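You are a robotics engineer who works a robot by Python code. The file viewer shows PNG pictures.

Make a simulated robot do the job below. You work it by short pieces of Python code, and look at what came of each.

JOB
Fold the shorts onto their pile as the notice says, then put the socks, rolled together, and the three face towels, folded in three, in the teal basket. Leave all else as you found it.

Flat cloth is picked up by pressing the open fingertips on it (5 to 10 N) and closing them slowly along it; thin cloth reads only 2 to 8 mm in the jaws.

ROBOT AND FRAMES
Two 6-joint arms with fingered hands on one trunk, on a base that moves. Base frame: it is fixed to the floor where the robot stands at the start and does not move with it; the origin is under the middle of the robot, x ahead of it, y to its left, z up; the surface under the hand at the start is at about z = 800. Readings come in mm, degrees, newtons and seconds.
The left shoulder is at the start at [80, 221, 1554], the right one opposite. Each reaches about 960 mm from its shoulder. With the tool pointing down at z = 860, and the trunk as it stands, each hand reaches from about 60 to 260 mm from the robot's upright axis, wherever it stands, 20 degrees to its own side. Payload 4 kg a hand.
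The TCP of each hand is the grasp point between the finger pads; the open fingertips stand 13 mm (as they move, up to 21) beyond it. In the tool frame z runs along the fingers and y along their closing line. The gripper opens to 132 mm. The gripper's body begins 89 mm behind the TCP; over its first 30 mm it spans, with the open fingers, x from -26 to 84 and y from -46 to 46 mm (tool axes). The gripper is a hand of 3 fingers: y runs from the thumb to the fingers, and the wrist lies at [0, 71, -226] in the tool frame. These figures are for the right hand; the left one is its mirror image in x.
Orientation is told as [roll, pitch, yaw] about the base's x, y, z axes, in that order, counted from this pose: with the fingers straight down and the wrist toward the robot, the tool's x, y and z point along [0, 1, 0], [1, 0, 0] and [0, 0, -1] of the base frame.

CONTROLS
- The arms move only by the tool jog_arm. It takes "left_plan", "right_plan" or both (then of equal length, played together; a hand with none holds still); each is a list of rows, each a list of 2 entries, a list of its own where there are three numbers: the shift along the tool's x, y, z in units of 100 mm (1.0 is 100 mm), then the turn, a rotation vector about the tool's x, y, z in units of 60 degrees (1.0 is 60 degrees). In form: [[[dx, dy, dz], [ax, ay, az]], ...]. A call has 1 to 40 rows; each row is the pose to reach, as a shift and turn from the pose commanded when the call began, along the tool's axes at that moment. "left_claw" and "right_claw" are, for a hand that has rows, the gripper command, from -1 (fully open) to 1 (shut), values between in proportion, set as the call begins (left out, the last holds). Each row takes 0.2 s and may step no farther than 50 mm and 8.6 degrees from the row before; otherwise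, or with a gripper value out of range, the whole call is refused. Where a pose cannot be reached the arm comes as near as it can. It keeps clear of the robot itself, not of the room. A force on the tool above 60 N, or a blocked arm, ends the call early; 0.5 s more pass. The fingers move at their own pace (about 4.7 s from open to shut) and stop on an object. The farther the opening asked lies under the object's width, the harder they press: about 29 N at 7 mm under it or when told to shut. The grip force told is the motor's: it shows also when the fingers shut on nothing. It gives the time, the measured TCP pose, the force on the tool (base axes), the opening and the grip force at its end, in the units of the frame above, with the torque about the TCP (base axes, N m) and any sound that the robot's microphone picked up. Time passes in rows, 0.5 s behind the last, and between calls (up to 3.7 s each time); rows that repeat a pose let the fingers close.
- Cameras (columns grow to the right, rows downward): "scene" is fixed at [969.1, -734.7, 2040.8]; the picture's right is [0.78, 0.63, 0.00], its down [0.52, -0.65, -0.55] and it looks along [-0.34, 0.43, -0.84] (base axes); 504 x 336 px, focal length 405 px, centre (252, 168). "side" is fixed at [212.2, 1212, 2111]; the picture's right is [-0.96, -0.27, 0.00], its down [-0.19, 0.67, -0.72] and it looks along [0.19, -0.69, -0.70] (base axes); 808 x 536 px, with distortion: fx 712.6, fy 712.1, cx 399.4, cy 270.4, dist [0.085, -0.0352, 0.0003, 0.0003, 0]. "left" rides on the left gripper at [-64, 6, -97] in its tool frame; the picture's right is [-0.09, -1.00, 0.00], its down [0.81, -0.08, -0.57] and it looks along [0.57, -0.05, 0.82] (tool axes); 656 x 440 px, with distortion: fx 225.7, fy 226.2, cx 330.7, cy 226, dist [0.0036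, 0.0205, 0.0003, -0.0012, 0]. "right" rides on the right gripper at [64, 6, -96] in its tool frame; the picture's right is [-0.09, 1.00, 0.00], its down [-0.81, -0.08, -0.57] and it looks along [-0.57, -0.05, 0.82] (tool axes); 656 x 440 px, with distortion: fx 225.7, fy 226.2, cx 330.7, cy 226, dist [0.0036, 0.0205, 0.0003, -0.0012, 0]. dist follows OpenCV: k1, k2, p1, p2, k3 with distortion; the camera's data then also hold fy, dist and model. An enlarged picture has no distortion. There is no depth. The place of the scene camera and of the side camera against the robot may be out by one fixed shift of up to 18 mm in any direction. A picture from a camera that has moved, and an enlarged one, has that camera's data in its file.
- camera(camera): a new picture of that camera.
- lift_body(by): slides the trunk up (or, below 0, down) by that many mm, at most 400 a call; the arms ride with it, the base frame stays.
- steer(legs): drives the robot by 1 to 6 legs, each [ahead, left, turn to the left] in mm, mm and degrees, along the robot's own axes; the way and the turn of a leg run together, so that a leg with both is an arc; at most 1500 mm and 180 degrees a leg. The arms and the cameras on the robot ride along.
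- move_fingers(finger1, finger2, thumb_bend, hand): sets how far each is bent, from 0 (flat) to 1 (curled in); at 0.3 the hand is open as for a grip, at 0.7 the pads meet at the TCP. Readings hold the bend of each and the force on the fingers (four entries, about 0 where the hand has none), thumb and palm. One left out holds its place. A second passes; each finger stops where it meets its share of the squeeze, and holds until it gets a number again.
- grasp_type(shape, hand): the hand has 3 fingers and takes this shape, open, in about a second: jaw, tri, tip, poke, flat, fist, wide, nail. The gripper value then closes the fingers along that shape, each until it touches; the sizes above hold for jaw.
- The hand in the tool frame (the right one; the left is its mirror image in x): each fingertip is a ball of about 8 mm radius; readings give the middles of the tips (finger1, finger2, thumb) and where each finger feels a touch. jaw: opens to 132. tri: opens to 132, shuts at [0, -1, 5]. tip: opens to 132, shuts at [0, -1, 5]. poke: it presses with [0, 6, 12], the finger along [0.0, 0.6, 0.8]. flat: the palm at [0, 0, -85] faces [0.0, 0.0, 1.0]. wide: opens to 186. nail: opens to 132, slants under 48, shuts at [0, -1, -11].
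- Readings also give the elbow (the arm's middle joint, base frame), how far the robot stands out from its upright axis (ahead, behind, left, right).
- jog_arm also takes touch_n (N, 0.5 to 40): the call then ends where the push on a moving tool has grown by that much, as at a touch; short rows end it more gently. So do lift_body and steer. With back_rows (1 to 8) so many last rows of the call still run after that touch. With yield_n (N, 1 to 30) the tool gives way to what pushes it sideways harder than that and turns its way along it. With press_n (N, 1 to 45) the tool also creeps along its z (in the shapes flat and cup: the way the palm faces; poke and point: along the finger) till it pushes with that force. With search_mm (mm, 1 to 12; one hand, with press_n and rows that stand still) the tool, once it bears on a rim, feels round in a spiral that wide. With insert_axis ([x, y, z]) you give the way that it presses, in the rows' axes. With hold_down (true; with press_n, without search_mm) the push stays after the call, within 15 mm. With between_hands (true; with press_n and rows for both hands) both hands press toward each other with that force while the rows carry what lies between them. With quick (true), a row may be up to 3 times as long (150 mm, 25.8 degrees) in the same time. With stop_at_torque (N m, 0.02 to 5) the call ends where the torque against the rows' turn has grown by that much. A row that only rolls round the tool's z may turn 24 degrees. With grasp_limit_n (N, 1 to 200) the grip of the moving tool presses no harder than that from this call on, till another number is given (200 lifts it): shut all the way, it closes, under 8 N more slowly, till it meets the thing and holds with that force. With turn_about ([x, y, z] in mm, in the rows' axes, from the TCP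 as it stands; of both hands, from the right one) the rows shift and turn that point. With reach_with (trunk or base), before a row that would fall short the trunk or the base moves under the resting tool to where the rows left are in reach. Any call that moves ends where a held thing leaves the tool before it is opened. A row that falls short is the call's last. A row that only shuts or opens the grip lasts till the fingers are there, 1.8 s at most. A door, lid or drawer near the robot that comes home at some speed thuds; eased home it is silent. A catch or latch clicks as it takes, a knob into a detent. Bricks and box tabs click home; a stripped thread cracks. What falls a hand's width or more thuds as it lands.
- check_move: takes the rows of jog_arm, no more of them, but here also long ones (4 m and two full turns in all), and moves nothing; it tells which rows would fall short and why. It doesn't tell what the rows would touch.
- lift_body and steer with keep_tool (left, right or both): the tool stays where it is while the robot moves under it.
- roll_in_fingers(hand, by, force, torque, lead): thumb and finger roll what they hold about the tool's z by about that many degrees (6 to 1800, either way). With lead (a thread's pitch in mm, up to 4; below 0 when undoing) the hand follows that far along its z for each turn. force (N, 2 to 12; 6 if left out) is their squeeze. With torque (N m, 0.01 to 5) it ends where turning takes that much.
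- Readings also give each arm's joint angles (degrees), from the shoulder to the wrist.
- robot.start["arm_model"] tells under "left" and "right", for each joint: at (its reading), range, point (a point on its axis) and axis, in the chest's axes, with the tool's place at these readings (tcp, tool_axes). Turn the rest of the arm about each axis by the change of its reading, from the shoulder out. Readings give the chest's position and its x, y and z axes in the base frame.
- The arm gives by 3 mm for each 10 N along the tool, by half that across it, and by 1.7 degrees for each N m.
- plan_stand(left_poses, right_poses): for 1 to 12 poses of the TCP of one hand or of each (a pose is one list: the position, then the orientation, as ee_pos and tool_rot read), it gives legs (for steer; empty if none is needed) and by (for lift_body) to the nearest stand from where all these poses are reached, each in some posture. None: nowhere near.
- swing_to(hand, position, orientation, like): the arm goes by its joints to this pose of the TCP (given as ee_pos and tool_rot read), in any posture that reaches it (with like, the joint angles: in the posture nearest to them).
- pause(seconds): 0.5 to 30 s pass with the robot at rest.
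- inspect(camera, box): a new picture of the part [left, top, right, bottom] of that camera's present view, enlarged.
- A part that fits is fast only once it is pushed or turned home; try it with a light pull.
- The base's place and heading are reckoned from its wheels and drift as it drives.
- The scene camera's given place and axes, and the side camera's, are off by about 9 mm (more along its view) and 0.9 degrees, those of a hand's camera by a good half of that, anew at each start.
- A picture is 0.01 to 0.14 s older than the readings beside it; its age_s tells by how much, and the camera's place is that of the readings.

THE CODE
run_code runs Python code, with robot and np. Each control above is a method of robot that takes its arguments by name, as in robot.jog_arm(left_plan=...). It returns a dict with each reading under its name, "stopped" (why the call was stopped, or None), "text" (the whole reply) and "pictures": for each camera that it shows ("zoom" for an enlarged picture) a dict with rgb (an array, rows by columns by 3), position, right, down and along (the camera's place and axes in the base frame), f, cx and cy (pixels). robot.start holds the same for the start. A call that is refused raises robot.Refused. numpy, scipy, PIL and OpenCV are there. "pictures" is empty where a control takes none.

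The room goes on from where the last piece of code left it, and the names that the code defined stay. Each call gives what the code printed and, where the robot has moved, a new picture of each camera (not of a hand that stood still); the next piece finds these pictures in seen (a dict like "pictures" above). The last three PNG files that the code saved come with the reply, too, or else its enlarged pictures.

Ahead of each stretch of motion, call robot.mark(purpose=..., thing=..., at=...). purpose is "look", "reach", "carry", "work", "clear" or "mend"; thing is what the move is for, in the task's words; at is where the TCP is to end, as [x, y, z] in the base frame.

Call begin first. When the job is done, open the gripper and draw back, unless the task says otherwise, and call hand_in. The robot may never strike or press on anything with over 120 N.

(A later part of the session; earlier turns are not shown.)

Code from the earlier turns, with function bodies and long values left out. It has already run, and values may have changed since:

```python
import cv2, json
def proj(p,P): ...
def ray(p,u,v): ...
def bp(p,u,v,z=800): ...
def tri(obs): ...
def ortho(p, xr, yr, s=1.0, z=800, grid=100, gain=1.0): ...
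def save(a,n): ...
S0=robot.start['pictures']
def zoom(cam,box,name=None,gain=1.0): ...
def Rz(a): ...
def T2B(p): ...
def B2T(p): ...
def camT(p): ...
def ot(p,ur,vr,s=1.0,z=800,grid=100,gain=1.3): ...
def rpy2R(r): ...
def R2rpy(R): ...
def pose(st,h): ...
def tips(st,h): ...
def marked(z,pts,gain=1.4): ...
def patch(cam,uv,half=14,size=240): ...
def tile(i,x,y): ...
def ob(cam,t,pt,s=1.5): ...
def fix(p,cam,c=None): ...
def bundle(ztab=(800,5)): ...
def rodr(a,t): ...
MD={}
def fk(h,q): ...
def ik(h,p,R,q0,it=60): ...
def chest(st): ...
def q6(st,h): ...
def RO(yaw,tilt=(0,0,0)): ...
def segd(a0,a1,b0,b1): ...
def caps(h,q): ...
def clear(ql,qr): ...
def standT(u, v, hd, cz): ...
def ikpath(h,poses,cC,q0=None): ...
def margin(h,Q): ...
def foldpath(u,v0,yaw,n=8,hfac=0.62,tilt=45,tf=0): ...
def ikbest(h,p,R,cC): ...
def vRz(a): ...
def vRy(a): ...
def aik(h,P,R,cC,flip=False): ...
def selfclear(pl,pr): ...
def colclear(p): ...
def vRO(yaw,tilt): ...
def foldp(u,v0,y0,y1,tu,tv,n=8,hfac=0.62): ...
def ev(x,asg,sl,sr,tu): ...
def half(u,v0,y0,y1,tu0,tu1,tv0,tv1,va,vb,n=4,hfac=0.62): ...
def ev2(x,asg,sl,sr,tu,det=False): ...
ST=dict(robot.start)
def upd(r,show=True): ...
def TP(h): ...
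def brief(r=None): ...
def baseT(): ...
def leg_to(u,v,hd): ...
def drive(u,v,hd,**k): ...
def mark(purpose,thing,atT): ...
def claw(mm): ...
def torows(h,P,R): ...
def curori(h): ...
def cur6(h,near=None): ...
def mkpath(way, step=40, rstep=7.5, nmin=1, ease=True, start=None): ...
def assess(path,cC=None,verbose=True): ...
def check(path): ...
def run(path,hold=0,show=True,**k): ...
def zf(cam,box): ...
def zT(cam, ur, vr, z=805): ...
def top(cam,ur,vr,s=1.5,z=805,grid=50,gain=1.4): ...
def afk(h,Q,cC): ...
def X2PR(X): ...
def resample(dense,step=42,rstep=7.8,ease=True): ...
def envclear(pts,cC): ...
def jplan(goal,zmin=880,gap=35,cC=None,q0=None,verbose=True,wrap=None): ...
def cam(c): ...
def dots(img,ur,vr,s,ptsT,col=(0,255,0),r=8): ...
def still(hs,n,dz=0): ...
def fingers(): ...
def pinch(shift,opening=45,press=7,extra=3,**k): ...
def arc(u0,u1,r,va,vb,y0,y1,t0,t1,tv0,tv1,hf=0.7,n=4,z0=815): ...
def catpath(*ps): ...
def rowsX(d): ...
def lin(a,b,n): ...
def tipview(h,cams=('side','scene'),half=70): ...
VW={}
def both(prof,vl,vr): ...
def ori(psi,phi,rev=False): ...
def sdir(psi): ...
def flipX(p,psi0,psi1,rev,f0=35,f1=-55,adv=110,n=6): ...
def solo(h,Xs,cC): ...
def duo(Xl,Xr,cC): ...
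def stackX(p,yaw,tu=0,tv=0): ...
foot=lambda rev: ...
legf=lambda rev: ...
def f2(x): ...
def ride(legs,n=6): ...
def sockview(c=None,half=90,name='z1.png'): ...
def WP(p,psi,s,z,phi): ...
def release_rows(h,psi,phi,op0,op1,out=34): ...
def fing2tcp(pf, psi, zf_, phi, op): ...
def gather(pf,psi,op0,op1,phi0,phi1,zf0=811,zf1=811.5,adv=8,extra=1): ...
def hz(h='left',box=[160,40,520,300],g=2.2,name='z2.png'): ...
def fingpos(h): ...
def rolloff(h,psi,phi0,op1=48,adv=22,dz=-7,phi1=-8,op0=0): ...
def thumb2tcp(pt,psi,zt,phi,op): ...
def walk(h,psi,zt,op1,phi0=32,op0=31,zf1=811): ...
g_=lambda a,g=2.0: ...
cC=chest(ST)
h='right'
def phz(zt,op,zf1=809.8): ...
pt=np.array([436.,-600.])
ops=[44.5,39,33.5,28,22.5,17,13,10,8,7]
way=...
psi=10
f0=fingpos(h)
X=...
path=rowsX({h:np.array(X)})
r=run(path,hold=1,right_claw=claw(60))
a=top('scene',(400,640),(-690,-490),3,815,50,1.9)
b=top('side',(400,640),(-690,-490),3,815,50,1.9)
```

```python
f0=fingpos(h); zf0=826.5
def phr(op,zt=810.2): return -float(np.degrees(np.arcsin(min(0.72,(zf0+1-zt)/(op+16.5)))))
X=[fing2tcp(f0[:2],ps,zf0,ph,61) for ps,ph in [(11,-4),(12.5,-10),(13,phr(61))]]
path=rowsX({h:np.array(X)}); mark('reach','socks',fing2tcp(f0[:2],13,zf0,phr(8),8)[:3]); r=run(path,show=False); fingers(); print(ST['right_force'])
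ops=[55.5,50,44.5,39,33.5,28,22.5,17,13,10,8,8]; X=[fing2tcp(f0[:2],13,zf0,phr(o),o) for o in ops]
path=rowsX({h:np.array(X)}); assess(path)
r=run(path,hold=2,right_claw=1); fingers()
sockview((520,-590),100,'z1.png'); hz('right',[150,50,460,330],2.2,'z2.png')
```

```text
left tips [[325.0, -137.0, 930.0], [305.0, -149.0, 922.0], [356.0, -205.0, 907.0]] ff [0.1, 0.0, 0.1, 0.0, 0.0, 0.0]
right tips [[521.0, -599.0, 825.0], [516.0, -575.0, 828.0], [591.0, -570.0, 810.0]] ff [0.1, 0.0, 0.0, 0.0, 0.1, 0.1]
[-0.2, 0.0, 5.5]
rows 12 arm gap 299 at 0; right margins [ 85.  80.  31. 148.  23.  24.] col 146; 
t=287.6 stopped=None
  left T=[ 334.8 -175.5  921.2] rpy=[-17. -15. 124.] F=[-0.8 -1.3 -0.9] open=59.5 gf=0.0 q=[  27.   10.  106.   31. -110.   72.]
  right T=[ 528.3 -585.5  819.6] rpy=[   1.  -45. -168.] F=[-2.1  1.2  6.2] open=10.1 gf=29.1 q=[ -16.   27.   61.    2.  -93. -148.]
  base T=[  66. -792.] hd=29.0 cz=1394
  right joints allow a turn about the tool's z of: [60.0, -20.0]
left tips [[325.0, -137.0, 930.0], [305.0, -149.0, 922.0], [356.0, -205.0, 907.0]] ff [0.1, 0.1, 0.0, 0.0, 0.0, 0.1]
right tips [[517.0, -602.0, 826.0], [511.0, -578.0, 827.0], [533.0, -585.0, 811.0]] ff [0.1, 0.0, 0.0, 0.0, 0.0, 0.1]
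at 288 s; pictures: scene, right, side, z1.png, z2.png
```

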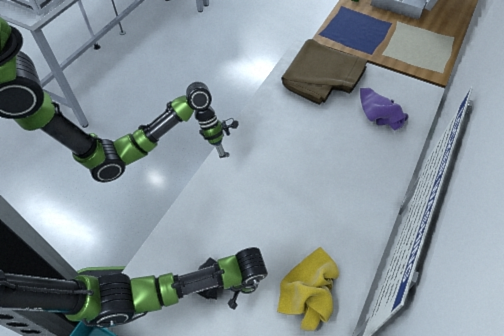

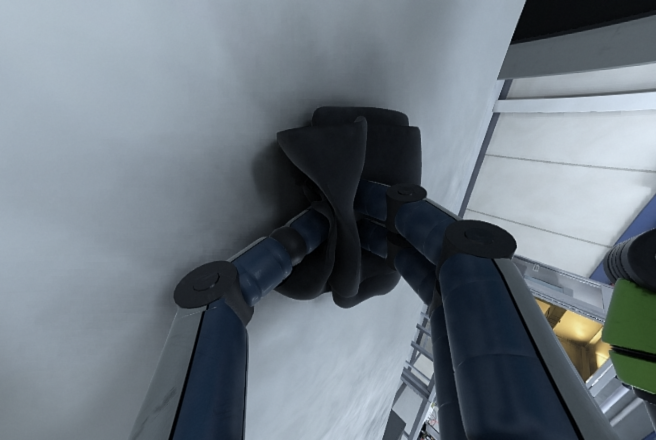

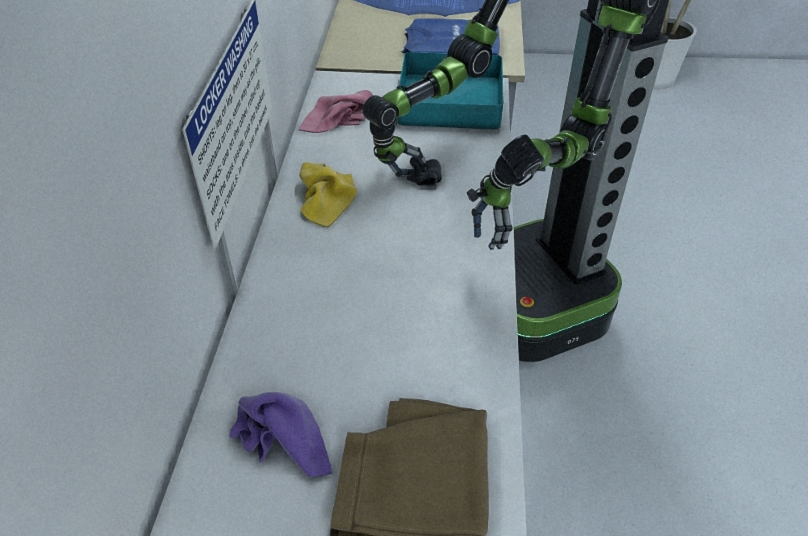

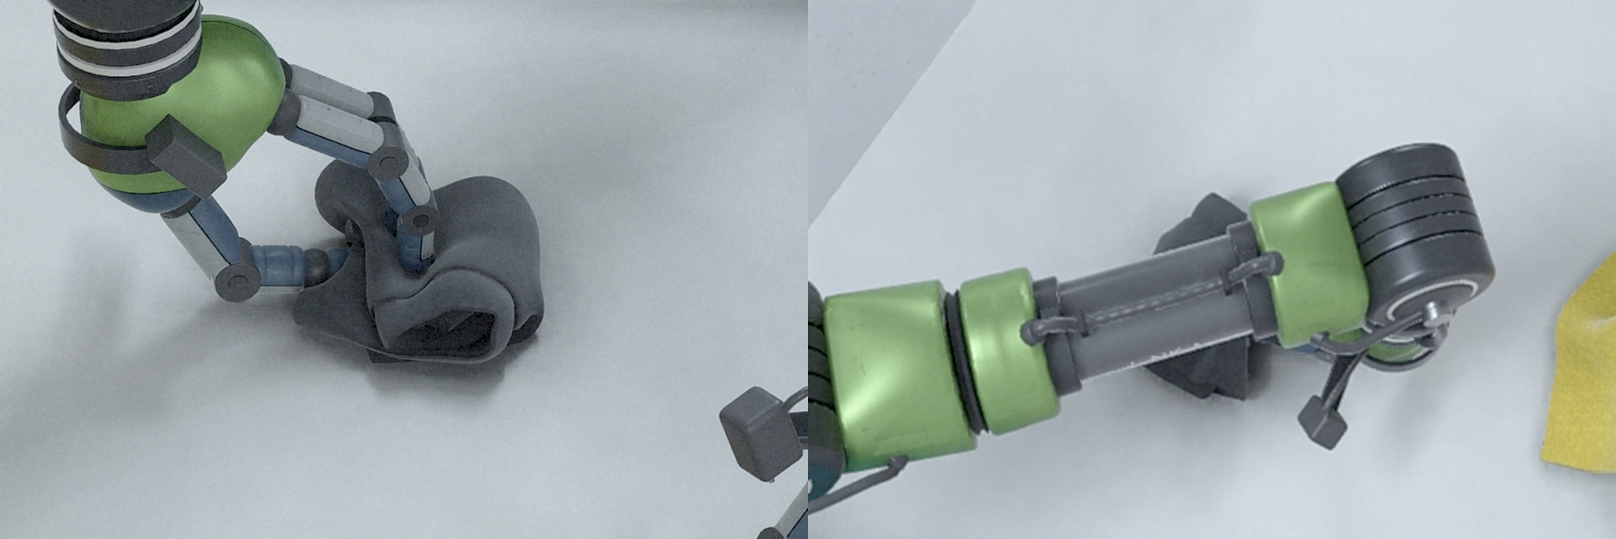

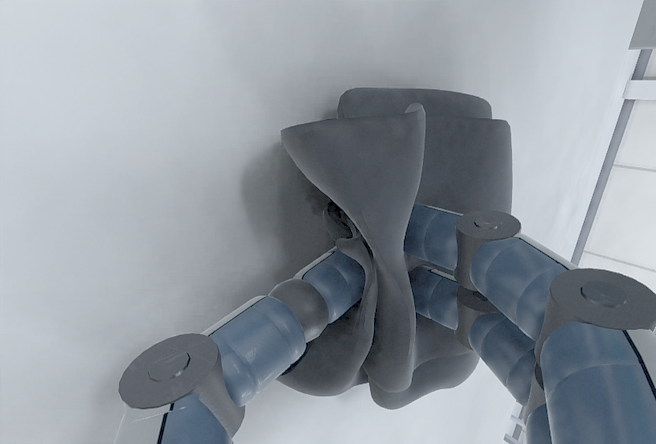

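```python
way=[[527,-590,865,*ori(10,-46,True)],[520,-660,960,*ori(-12,-46,True)],[522,-800,990,*ori(-55,-46,True)],[530,-925,975,*ori(-86,-46,True)],[532,-940,935,*ori(-90,-46,True)]]
path=mkpath({h:way},step=32,rstep=7); D=assess(path); print('env',envclear(D['right'][2],cC).min(), D['right'][0][-1].round(0))
for X in [[532,-936,824,*ori(-90,-46,True)],[532,-960,838,*ori(-90,5,True)],[532,-960,950,*ori(-90,0,True)]]:
    Q,mg,pts=aik('right',*X2PR(X),cC); print(Q.round(0),mg.min().round(0),colclear(pts).round(0))
r=check(path)
if 'every row' in r['text']:
    mark('carry','socks',[532,-936,824]); r=run(path)
    z=zT('side',(430,640),(-1030,-840),[800,1000]); save((255*(z['rgb']/255.)**(1/1.9)).astype(np.uint8),'z1.png'); hz('right',[100,30,560,330],2.0,'z2.png')
```

```text
rows 21 arm gap 307 at 0; right margins [ 58.  58.  17. 157. -15.  25.] col 85; 
env 14.933285953284894 [  49.   -8.  125.    6. -119. -107.]
[[  48.  -12.  110.    6. -100. -108.]] 15.0 [61.]
[[  14.  -12.  115.  -46. -109.  -88.]] 6.0 [59.]
[[  17.   -7.  131.  -48. -122. -106.]] -7.0 [87.]
right hand would fall short: row 6, 7, 8, 9, 10, 11, 12, 13, 14, 15, 16, 17, 18, 19, 20, 21 (row 6: joint 5 at its end (1 is at the shoulder); short by 29.0 mm and 6.0 degrees; the last pose is in reach with the trunk moved by 50.0 mm; with reach_with the robot looks for a place from which the rows are in reach)
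right fingertips at the last pose, as now bent (base frame): [[674.0, -820.0, 939.0], [698.0, -815.0, 940.0], [690.0, -837.0, 925.0]]
at 288 s; pictures: scene, side
```

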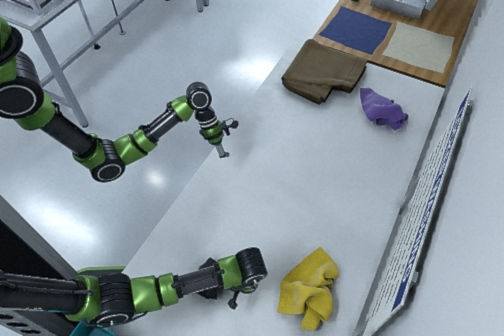

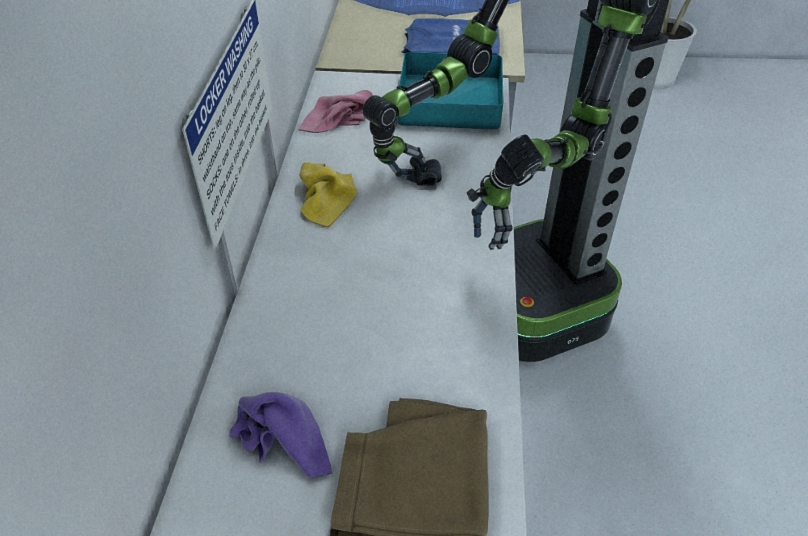

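```python
c2=standT(*baseT(),1394+140); s0=cur6(h,190); s0[2]+=140
way=[[524,-680,966,*ori(-15,-44,True)],[525,-810,975,*ori(-55,-42,True)],[531,-925,965,*ori(-86,-44,True)],[532,-940,925,*ori(-90,-46,True)]]
path=mkpath({h:way},step=32,rstep=7,start={h:s0}); Q,mg,pts=aik(h,*path[h],c2); print(mg.min(0).round(0),colclear(pts).min(),envclear(pts,c2).min())
for X in [[532,-936,824,*ori(-90,-46,True)],[532,-960,838,*ori(-90,5,True)],[532,-960,950,*ori(-90,0,True)]]:
    Q2,mg2,pts2=aik('right',*X2PR(X),c2); print(Q2.round(0),mg2.min().round(0),colclear(pts2).round(0))
if mg.min()>2:
    mark('carry','socks',[532,-936,824]); r=upd(robot.lift_body(by=140))
    path=mkpath({h:way},step=32,rstep=7); r=check(path)
    if 'every row' in r['text']:
        r=run(path)
    z=zT('side',(430,640),(-1030,-840),[800,1000]); save((255*(z['rgb']/255.)**(1/1.9)).astype(np.uint8),'z1.png'); hz('right',[100,30,560,330],2.0,'z2.png')
```

```text
[ 58.  55.  36. 159.  13.  26.] 61.01554192412698 4.999999999999886
[[  48.   -8.   83.    6.  -77. -111.]] 38.0 [84.]
[[ 14. -10.  89. -43. -92. -72.]] 23.0 [70.]
[[  18.  -13.  112.  -41. -104.  -87.]] 11.0 [52.]
t=290.1 stopped=None
  left T=[ 335.2 -175.6 1060.4] rpy=[-17. -15. 124.] F=[-0.3 -1.3 -0.6] open=59.5 gf=0.1 q=[  27.   10.  106.   31. -110.   72.]
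  right T=[ 528.3 -585.3  958.4] rpy=[   1.  -45. -167.] F=[-0.5  1.5  1.3] open=10.1 gf=29.3 q=[ -16.   27.   62.    2.  -93. -148.]
  base T=[  66. -792.] hd=29.0 cz=1534
every row is in reach
right fingertips at the last pose, as now bent (base frame): [[674.0, -820.0, 931.0], [697.0, -815.0, 931.0], [689.0, -837.0, 916.0]]
t=294.9 stopped=None
  left T=[ 335.5 -175.9 1061.1] rpy=[-17. -15. 124.] F=[-0.8 -1.  -0.4] open=59.5 gf=0.0 q=[  27.   10.  106.   31. -110.   72.]
  right T=[ 531.6 -940.2  923.9] rpy=[ -0. -46.  90.] F=[-1.2 -1.5 -0.9] open=9.9 gf=29.0 q=[  50.  -12.  103.    6.  -94. -111.]
  base T=[  66. -792.] hd=29.0 cz=1534
  right joints allow a turn about the tool's z of: [30.0, -50.0]
at 296 s; pictures: scene, right, left, side, z1.png, z2.png
```

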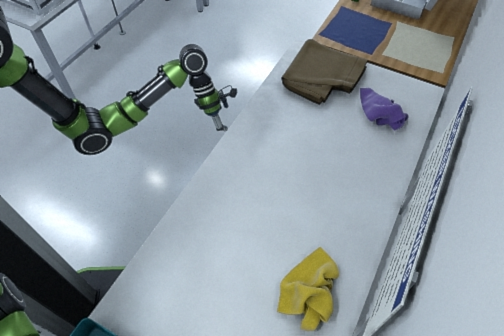

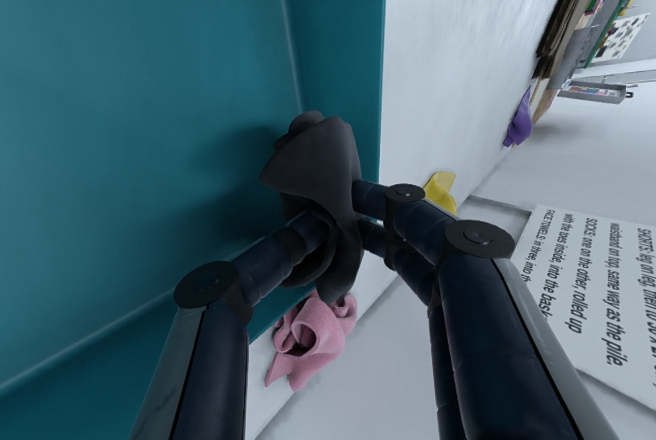

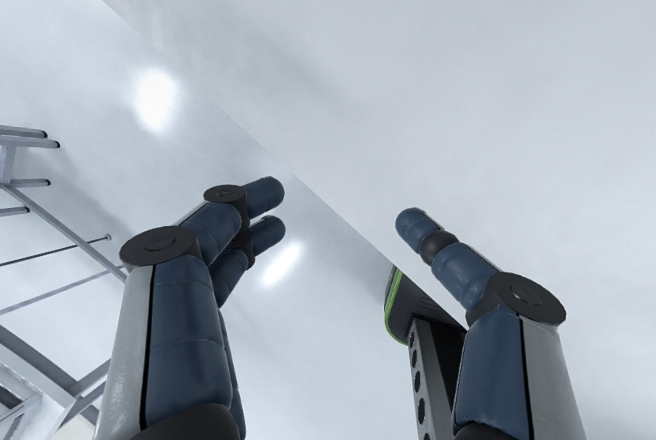

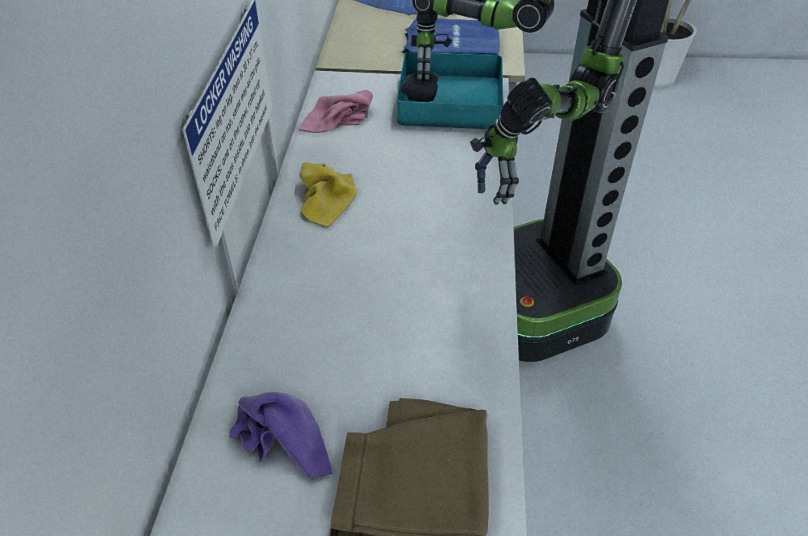

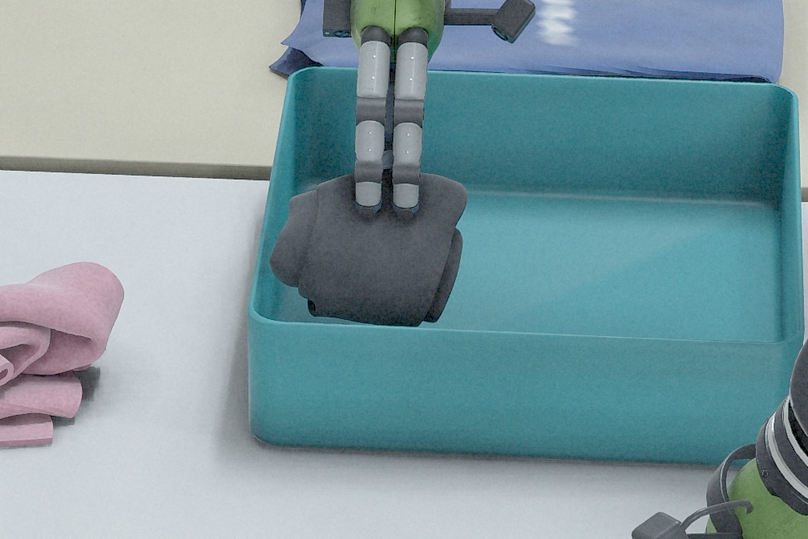

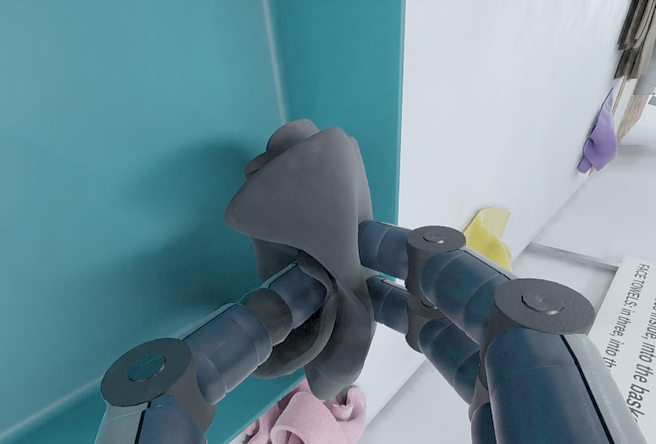

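```python
way=[[521,-928,885,*ori(-90,-46,True)],[520,-928,850,*ori(-90,-46,True)],[520,-934,826,*ori(-90,-46,True)]]
path=mkpath({h:way},step=16,rstep=7); assess(path)
mark('carry','socks',way[-1][:3]); r=run(path,touch_n=None) if False else run(path); fingers(); hz('right',[100,30,560,330],2.0,'z1.png')
if not r['stopped']:
    psi=-90; f0=fingpos(h); zf0=f0[2]
    ops=[15,21,26.5,32,37.5,43,49,54,60,62]
    X=[fing2tcp(f0[:2]+0.3*i*sdir(psi),psi,zf0-0.2*i,-np.degrees(np.arcsin((zf0-0.2*i-816.5)/(o+16.5))),o) for i,o in enumerate(ops)]
    path=rowsX({h:np.array(X)}); assess(path)
    mark('clear','socks',X[-1][:3]); r=run(path,hold=1,right_claw=claw(62)); fingers()
    hz('right',[100,30,560,330],2.0,'z2.png')
```

```text
rows 7 arm gap 312 at 0; right margins [ 59.  53.  45. 158.  23.  61.] col 54; 
t=298.0 stopped=None
  left T=[ 335.4 -175.8 1061.1] rpy=[-17. -15. 124.] F=[-0.8 -1.3 -0.5] open=59.5 gf=0.0 q=[  27.   10.  106.   31. -110.   72.]
  right T=[ 520.  -934.1  827.2] rpy=[ -0. -46.  90.] F=[-1.6 -0.8  5. ] open=9.9 gf=28.9 q=[  50.  -10.   86.    6.  -77. -112.]
  base T=[  66. -792.] hd=29.0 cz=1534
  right joints allow a turn about the tool's z of: [70.0, -50.0]
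left tips [[326.0, -138.0, 1070.0], [306.0, -149.0, 1062.0], [357.0, -206.0, 1047.0]] ff [0.0, 0.0, 0.0, 0.0, 0.0, 0.1]
right tips [[508.0, -921.0, 834.0], [531.0, -920.0, 834.0], [520.0, -939.0, 819.0]] ff [0.1, 0.0, 0.2, 0.1, 0.0, 0.0]
rows 10 arm gap 312 at 0; right margins [ 67.  52.  53. 135.  33.  72.] col 44; 
Traceback (most recent call last):
  File "code115", line 9, in <module>
    mark('clear','socks',X[-1][:3]); r=run(path,hold=1,right_claw=claw(62)); fingers()
                                       ~~~^^^^^^^^^^^^^^^^^^^^^^^^^^^^^^^^^
  File "code18", line 86, in run
    r=upd(robot.jog_arm(**a,**k),show and j==m-1)
          ~~~~~~~~~~~~~^^^^^^^^^
Refused: row 1 steps farther than a row can; nothing moved
at 298 s; pictures: scene, right, side, z1.png
```

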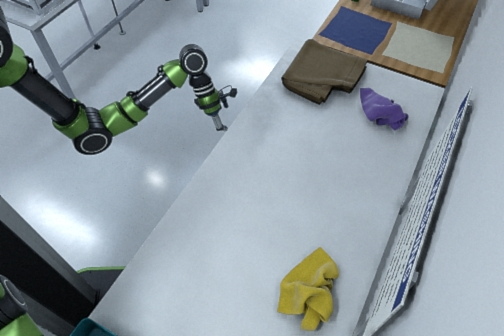

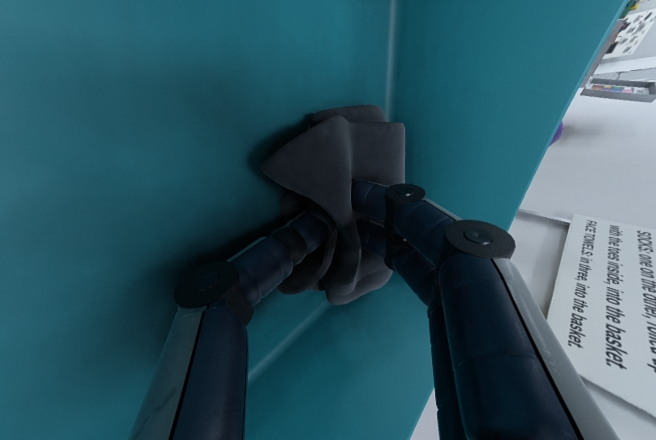

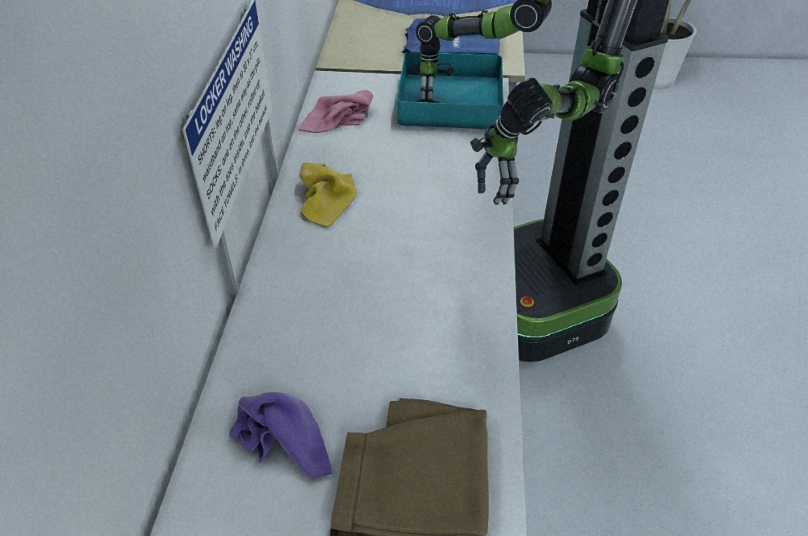

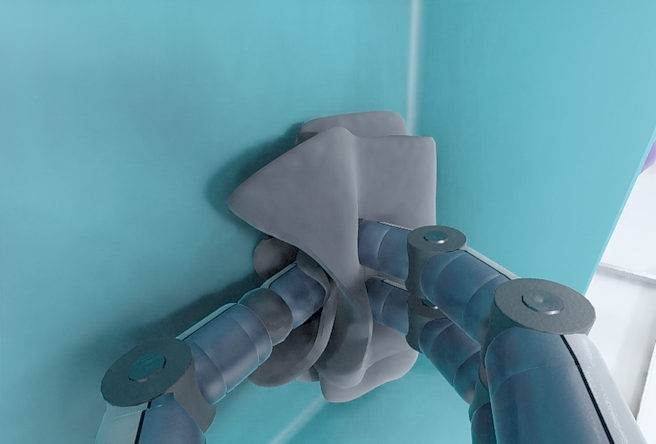

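```python
psi=-90; f0=fingpos(h); zf0=f0[2]+1.5
ops=[14,20,26,32,37.5,43,49,54,60,62]; phs=[-39,-31,-24,-19,-16,-14,-12,-11,-10,-9]
X=[fing2tcp(f0[:2]+0.3*i*sdir(psi),psi,zf0+(1.5 if i<3 else 0),ph,o) for i,(o,ph) in enumerate(zip(ops,phs))]
print([round(zf0+(o+16.5)*np.sin(np.radians(ph)),1) for o,ph in zip(ops,phs)])
path=rowsX({h:np.array(X)}); assess(path)
mark('clear','socks',X[-1][:3]); r=run(path,hold=1,right_claw=claw(62)); fingers()
hz('right',[100,30,560,330],2.0,'z2.png')
```

```text
[np.float64(816.3), np.float64(816.7), np.float64(818.3), np.float64(819.8), np.float64(820.7), np.float64(821.1), np.float64(821.9), np.float64(822.1), np.float64(822.3), np.float64(823.3)]
rows 10 arm gap 312 at 0; right margins [ 63.  52.  52. 133.  31.  67.] col 43; 
t=301.6 stopped=None
  left T=[ 335.5 -175.8 1061. ] rpy=[-17. -15. 124.] F=[-1.  -1.  -0.7] open=59.5 gf=0.0 q=[  27.   10.  106.   31. -110.   72.]
  right T=[ 519.3 -961.9  833.7] rpy=[ 0. -9. 90.] F=[-0.4  0.2  1.2] open=62.4 gf=0.0 q=[ 25. -14.  95. -31. -84. -82.]
  base T=[  66. -792.] hd=29.0 cz=1534
  right joints allow a turn about the tool's z of: [60.0, -70.0]
left tips [[326.0, -137.0, 1070.0], [306.0, -149.0, 1062.0], [357.0, -206.0, 1047.0]] ff [0.0, 0.0, 0.0, 0.1, 0.0, 0.1]
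right tips [[508.0, -922.0, 834.0], [531.0, -923.0, 835.0], [519.0, -1001.0, 824.0]] ff [0.1, 0.0, 0.1, 0.1, 0.0, 0.0]
at 302 s; pictures: scene, right, side, z2.png
```

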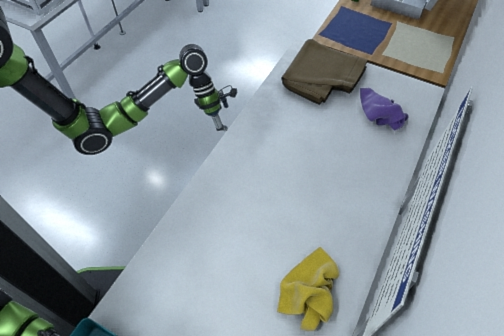

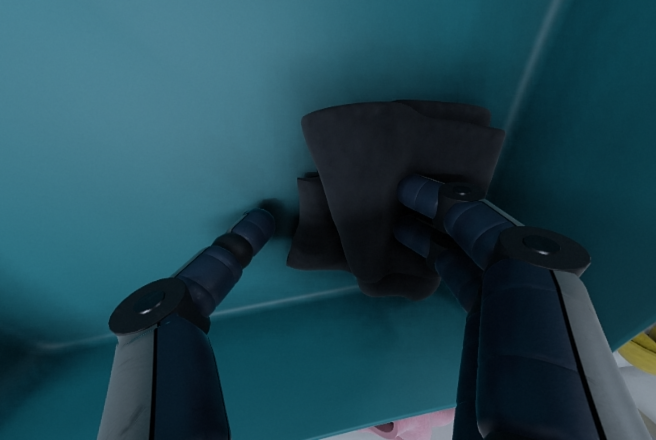

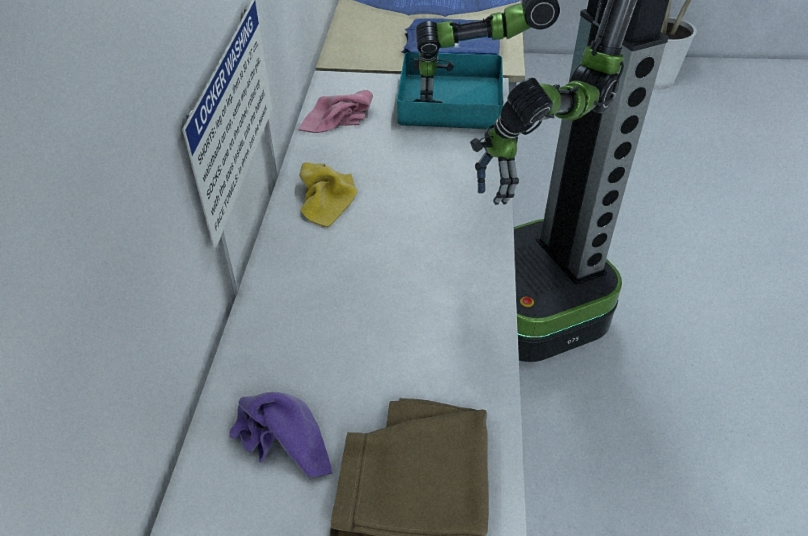

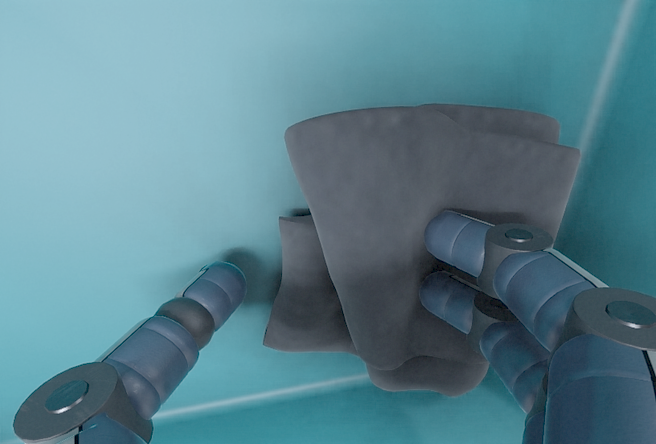

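```python
def g8(z,g=1.5): return (255*(z['rgb']/255.)**(1/g)).astype(np.uint8)
ys=zT('side',(670,890),(-620,-300),[800,870]); yc=zT('scene',(670,890),(-620,-300),[800,870])
ps=zT('side',(690,945),(-1100,-780),[800,870])
us=zT('side',(610,880),(240,450),[800,870]); uc=zT('scene',(610,880),(240,450),[800,870])
up=lambda a: cv2.resize(a,(808,539),interpolation=cv2.INTER_CUBIC)
save(np.hstack([g8(ys,1.1),up(g8(yc,1.1))]),'z1.png'); save(g8(ps,1.1),'z2.png'); save(np.hstack([g8(us,1.5),up(g8(uc,1.3))]),'z3.png')
```

```text
at 302 s; pictures: z1.png, z2.png, z3.png
```

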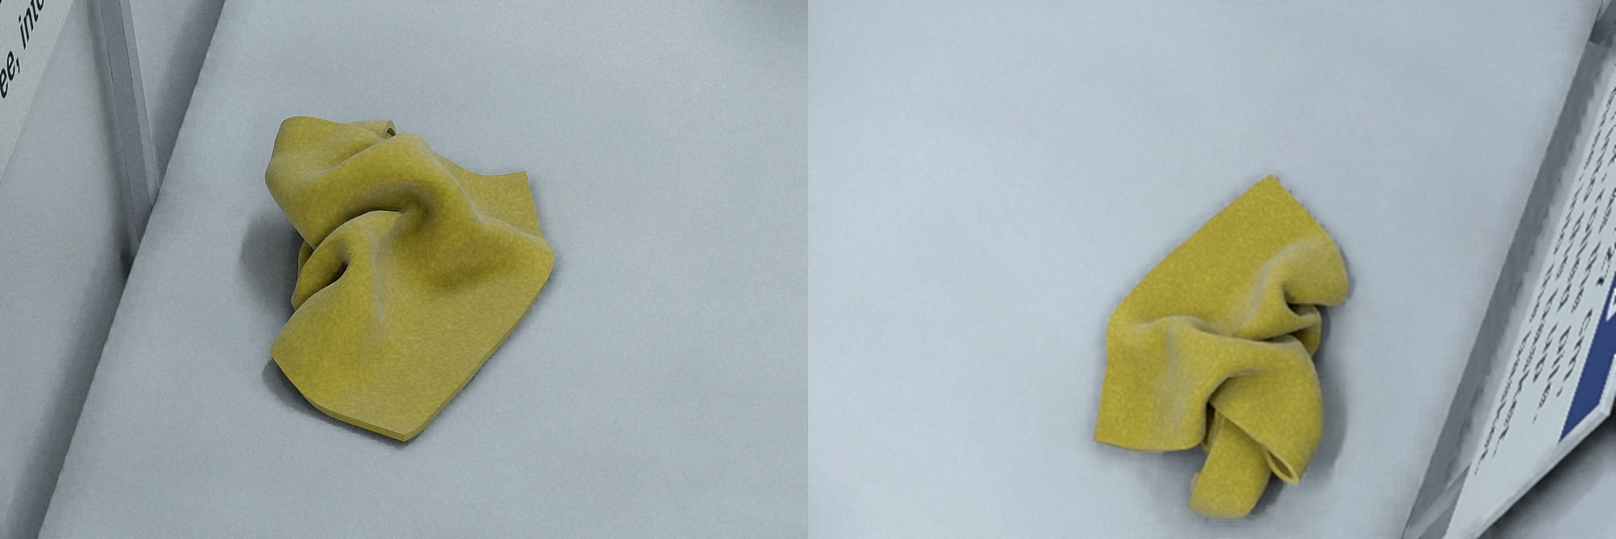

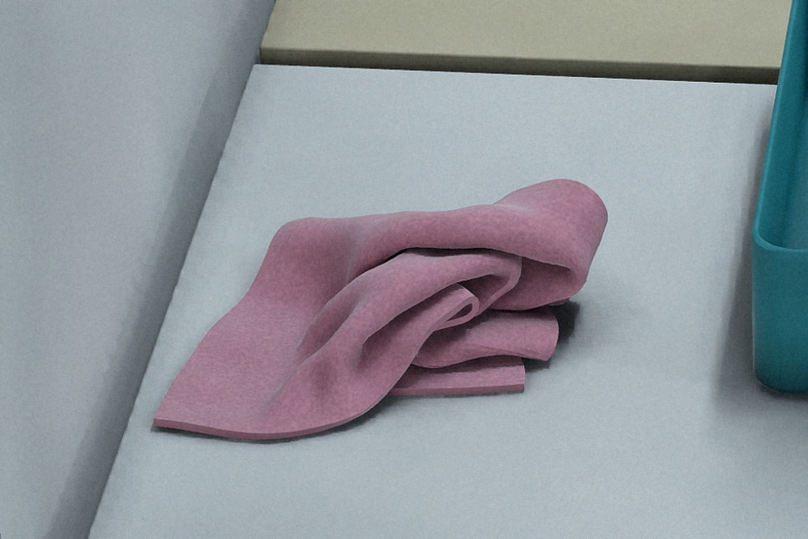

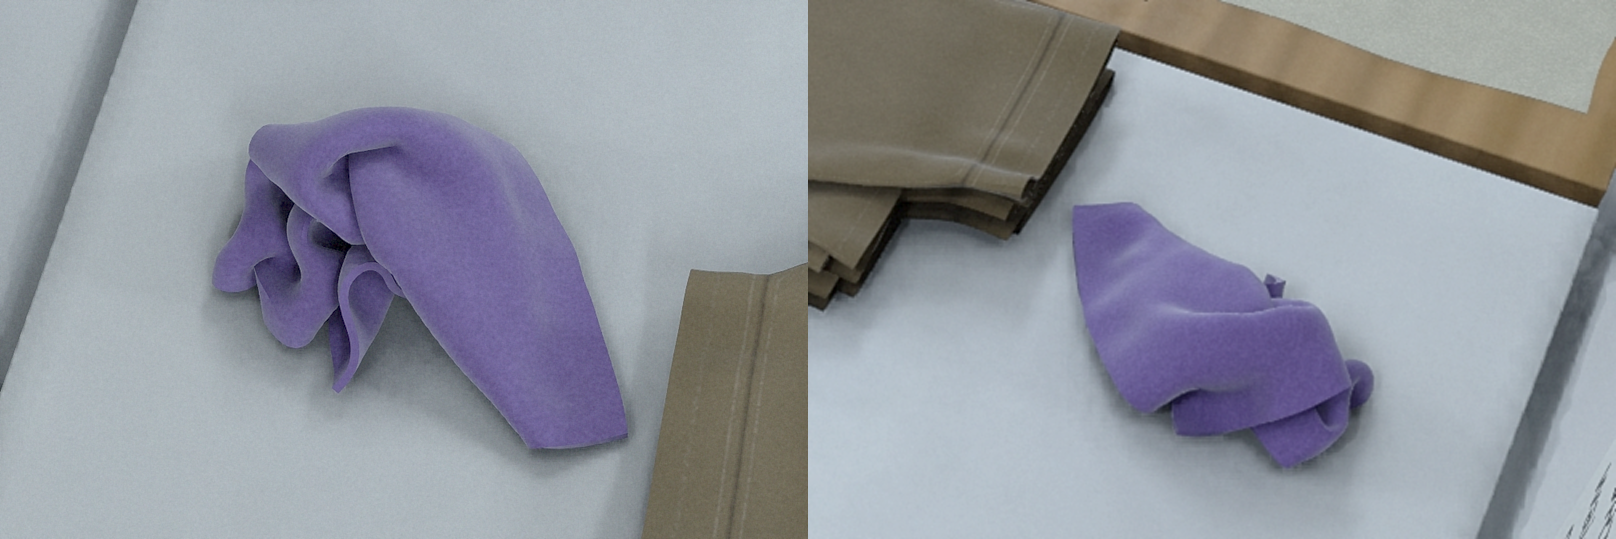

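```python
sc=504/808
def yt(ps_,pc_): 
    X,e=tri([(ys,*ps_),(yc,(pc_[0]-808)*sc,pc_[1]*sc)]); return B2T(X).round(0),np.round(e[0],1)
A=yt((405,436),(1270,176)); B=yt((526,173),(1095,439)); M=yt((554,256),(1108,320)); print(A,B,M,np.linalg.norm(A[0]-M[0])+np.linalg.norm(B[0]-M[0]))
print(MD['right']['rng'])
yaws=np.arange(-180,180,15)
for cz in [1400,1480,1554]:
    c2=standT(0,0,0,cz); print('cz',cz,' '*12,' '.join('%4d'%y for y in yaws))
    for (u,z,ph) in [(380,820,45),(380,900,0),(450,830,-40),(570,815,-30),(570,815,0),(480,900,10),(520,1120,45)]:
        X=np.array([[u,-120,z,y,0,-ph] for y in yaws],float); Q,mg,pts=aik('right',*X2PR(X),c2)
        print('u%d z%4d ph%3d '%(u,z,ph),' '.join('%4.0f'%m if m>0 else '   .' for m in mg.min(1)))
```

```text
(array([ 757., -325.,  807.]), np.float64(0.2)) (array([ 724., -572.,  806.]), np.float64(1.0)) (array([ 695., -490.,  809.]), np.float64(0.1)) 263.30408367462405
[[-107.  107.]
 [ -66.  124.]
 [   2.  147.]
 [-164.  164.]
 [-115.  115.]
 [-172.  172.]]
cz 1400              -180 -165 -150 -135 -120 -105  -90  -75  -60  -45  -30  -15    0   15   30   45   60   75   90  105  120  135  150  165
u380 z 820 ph 45    32   30   29    .    .    .    .    .    .    .    .    .    .    .    .    .    .    .    .    .    .    .    .    .
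u380 z 900 ph  0    15    .    .    .    .    .    .    .    .    .    .    .    .    .    .    .    .    .    .    .    .    .    .    .
u450 z 830 ph-40     4    .    .    .    .    .    .    .    .    .    .    .    .    .    .    .    .    .    .    .    .    .    .    .
u570 z 815 ph-30     3    .    .    .    .    .    .    .    .    .    .    .    .    .    .    .    .    .    .    .    .    .    .    .
u570 z 815 ph  0     8    .    .    .    .    .    .    .    .    .    .    .    .    .    .    .    .    .    .    .    .    .    .    .
u480 z 900 ph 10    12    .    .    .    .    .    .    .    .    .    .    .    .    .    .    .    .    .    .    .    .    .    .    .
u520 z1120 ph 45     5    .    .    .    .    .    .    .    .    .    .    .    .    .    .    .    .    .    .    .    .    .    .    .
cz 1480              -180 -165 -150 -135 -120 -105  -90  -75  -60  -45  -30  -15    0   15   30   45   60   75   90  105  120  135  150  165
u380 z 820 ph 45    38   36   20    .    .    .    .    .    .    .    .    .    .    .    .    .    .    .    .    .    .    .    .    .
u380 z 900 ph  0    19    .    .    .    .    .    .    .    .    .    .    .    .    .    .    .    .    .    .    .    .    .    .    .
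u450 z 830 ph-40     4    .    .    .    .    .    .    .    .    .    .    .    .    .    .    .    .    .    .    .    .    .    .    .
u570 z 815 ph-30     3    .    .    .    .    .    .    .    .    .    .    .    .    .    .    .    .    .    .    .    .    .    .    .
u570 z 815 ph  0    11    .    .    .    .    .    .    .    .    .    .    .    .    .    .    .    .    .    .    .    .    .    .    .
u480 z 900 ph 10    17    .    .    .    .    .    .    .    .    .    .    .    .    .    .    .    .    .    .    .    .    .    .    .
u520 z1120 ph 45    14    .    .    .    .    .    .    .    .    .    .    .    .    .    .    .    .    .    .    .    .    .    .    .
cz 1554              -180 -165 -150 -135 -120 -105  -90  -75  -60  -45  -30  -15    0   15   30   45   60   75   90  105  120  135  150  165
u380 z 820 ph 45    41   31    9    .    .    .    .    .    .    .    .    .    .    .    .    .    .    .    .    .    .    .    .    .
u380 z 900 ph  0    24    .    .    .    .    .    .    .    .    .    .    .    .    .    .    .    .    .    .    .    .    .    .    .
u450 z 830 ph-40     4    .    .    .    .    .    .    .    .    .    .    .    .    .    .    .    .    .    .    .    .    .    .    .
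u570 z 815 ph-30     .    .    .    .    .    .    .    .    .    .    .    .    .    .    .    .    .    .    .    .    .    .    .    .
u570 z 815 ph  0    18    .    .    .    .    .    .    .    .    .    .    .    .    .    .    .    .    .    .    .    .    .    .    .
u480 z 900 ph 10    24    .    .    .    .    .    .    .    .    .    .    .    .    .    .    .    .    .    .    .    .    .    .    .
u520 z1120 ph 45    24    9    .    .    .    .    .    .    .    .    .    .    .    .    .    .    .    .    .    .    .    .    .    .
at 302 s; pictures: none, as the robot has not moved
```

```python
def m1(h,X,c2):
    Q,mg,pts=aik(h,*X2PR(np.array(X,float)),c2); return mg.min()
for cz in [1400,1554]:
    c2=standT(0,0,0,cz); print('cz',cz,' '*8,' '.join('%4d'%y for y in yaws))
    for (u,z,ph) in [(380,820,45),(380,900,0),(450,830,-40),(550,815,-30),(550,815,0),(480,900,10),(520,1100,45)]:
        print('u%d z%4d ph%3d '%(u,z,ph),' '.join('%4.0f'%m if m>0 else '   .' for m in [m1('right',[u,-110,z,y,0,-ph],c2) for y in yaws]))
```

```text
cz 1400          -180 -165 -150 -135 -120 -105  -90  -75  -60  -45  -30  -15    0   15   30   45   60   75   90  105  120  135  150  165
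u380 z 820 ph 45    33   31   30   11   29   29   31   30   28   28   27   28   25   20   17   15   14   15   17   21   26   33   37   35
u380 z 900 ph  0    17    .    4   18   19   21   12    3    .    .    .    .    .    .    .    .    .    .    .    .    5   15   21   19
u450 z 830 ph-40     6    .    4   17   13    8    2    .    .    .    .    .    .    .    .    .    .    .    .    .    1    7   12   16
u550 z 815 ph-30     4    .   10   25   26   18    9    .    .    .    .    .    .    .    .    .    .    .    .    7   16   22   27   19
u550 z 815 ph  0    10    .   14   33   42   33   24   15    7    0    .    .    .    .    .    .    .    2    9   17   26   35   44   29
u480 z 900 ph 10    14    .   10   28   29   29   19   10    0    .    .    .    .    .    .    .    .    .    .    8   18   27   30   29
u520 z1100 ph 45     7    .    6    5    5    6    7    8    3    .    .    .    .    .    .    .    .    .    6   14   13   11   10    9
cz 1554          -180 -165 -150 -135 -120 -105  -90  -75  -60  -45  -30  -15    0   15   30   45   60   75   90  105  120  135  150  165
u380 z 820 ph 45    40   34   15    .   16   41   41   42   43   43   44   46   47   45   40   37   34   32   31   32   34   37   39   39
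u380 z 900 ph  0    26    1    9   33   44   43   32   22   13    5    .    .    .    .    .    .    .    0    8   16   25   35   45   44
u450 z 830 ph-40     6    .   11    7    .    .    .    .    .    .    .    .    .    .    .    .    .    .    .    .    .    .    6   11
u550 z 815 ph-30     .    .    .    .    .    .    .    .    .    .    .    .    .    .    .    .    .    .    .    .    .    .    .    .
u550 z 815 ph  0    20    .   27   27   23   18   12    5    .    .    .    .    .    .    .    .    .    .    1    7   13   19   24   28
u480 z 900 ph 10    26    .   17   42   54   50   39   30   21   13    7    2    .    .    .    1    5   11   18   27   36   46   55   48
u520 z1100 ph 45    28   19   17   25   25   24   24   24   24   19   11    5    1    .    .    2    7   13   20   29   31   30   30   29
at 302 s; pictures: none, as the robot has not moved
```

```python
way=[[519,-960,880,*ori(-90,-8,True)],[505,-935,945,*ori(-80,0,True)],[500,-880,1005,*ori(-55,12,True)]]
path=mkpath({h:way},step=28,rstep=7); D=assess(path); print(envclear(D['right'][2],chest(ST)).round(0))
# two parts, so that a picture is taken where the hand passes
n1=int(np.argmax(B2T(path[h][0])[:,2]>925))+1
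pa={h:(path[h][0][:n1],path[h][1][:n1])}; pb={h:(path[h][0][n1:],path[h][1][n1:])}
r=check(path)
if 'every row' in r['text']:
    mark('clear','socks',way[-1][:3]); r=run(pa,show=False)
    zr1=zT('right',(440,620),(-1020,-850),[805,860]); save(g8(zr1,2.2),'z1.png'); VW['roll1']=zr1
    r=run(pb)
    z=zT('side',(430,640),(-1030,-840),[800,900]); save(g8(z,1.9),'z2.png')
    print('pot',B2T(bp(fix(S0['side'],'side'),672,85,0)).round(0))
```

```text
rows 9 arm gap 312 at 0; right margins [ 83.  46.  24. 110.  12.  75.] col 29; 
[-28. -18. -18.  10.  34.  53.  68.  78.  85.]
every row is in reach
right fingertips at the last pose, as now bent (base frame): [[612.0, -760.0, 991.0], [629.0, -743.0, 991.0], [675.0, -806.0, 1009.0]]
t=305.8 stopped=None
  left T=[ 335.3 -175.6 1060.9] rpy=[-17. -15. 124.] F=[-0.8 -1.2 -0.6] open=59.5 gf=0.0 q=[  27.   10.  106.   31. -110.   72.]
  right T=[ 500.1 -879.6 1004.5] rpy=[  0.  12. 125.] F=[-0.6  0.2  0. ] open=61.9 gf=0.0 q=[ -12.  -20.  124.  -54. -103.  -97.]
  base T=[  66. -792.] hd=29.0 cz=1534
  right joints allow a turn about the tool's z of: [20.0, -70.0]
pot [ -779. -2612.     0.]
at 306 s; pictures: scene, right, side, z1.png, z2.png
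```

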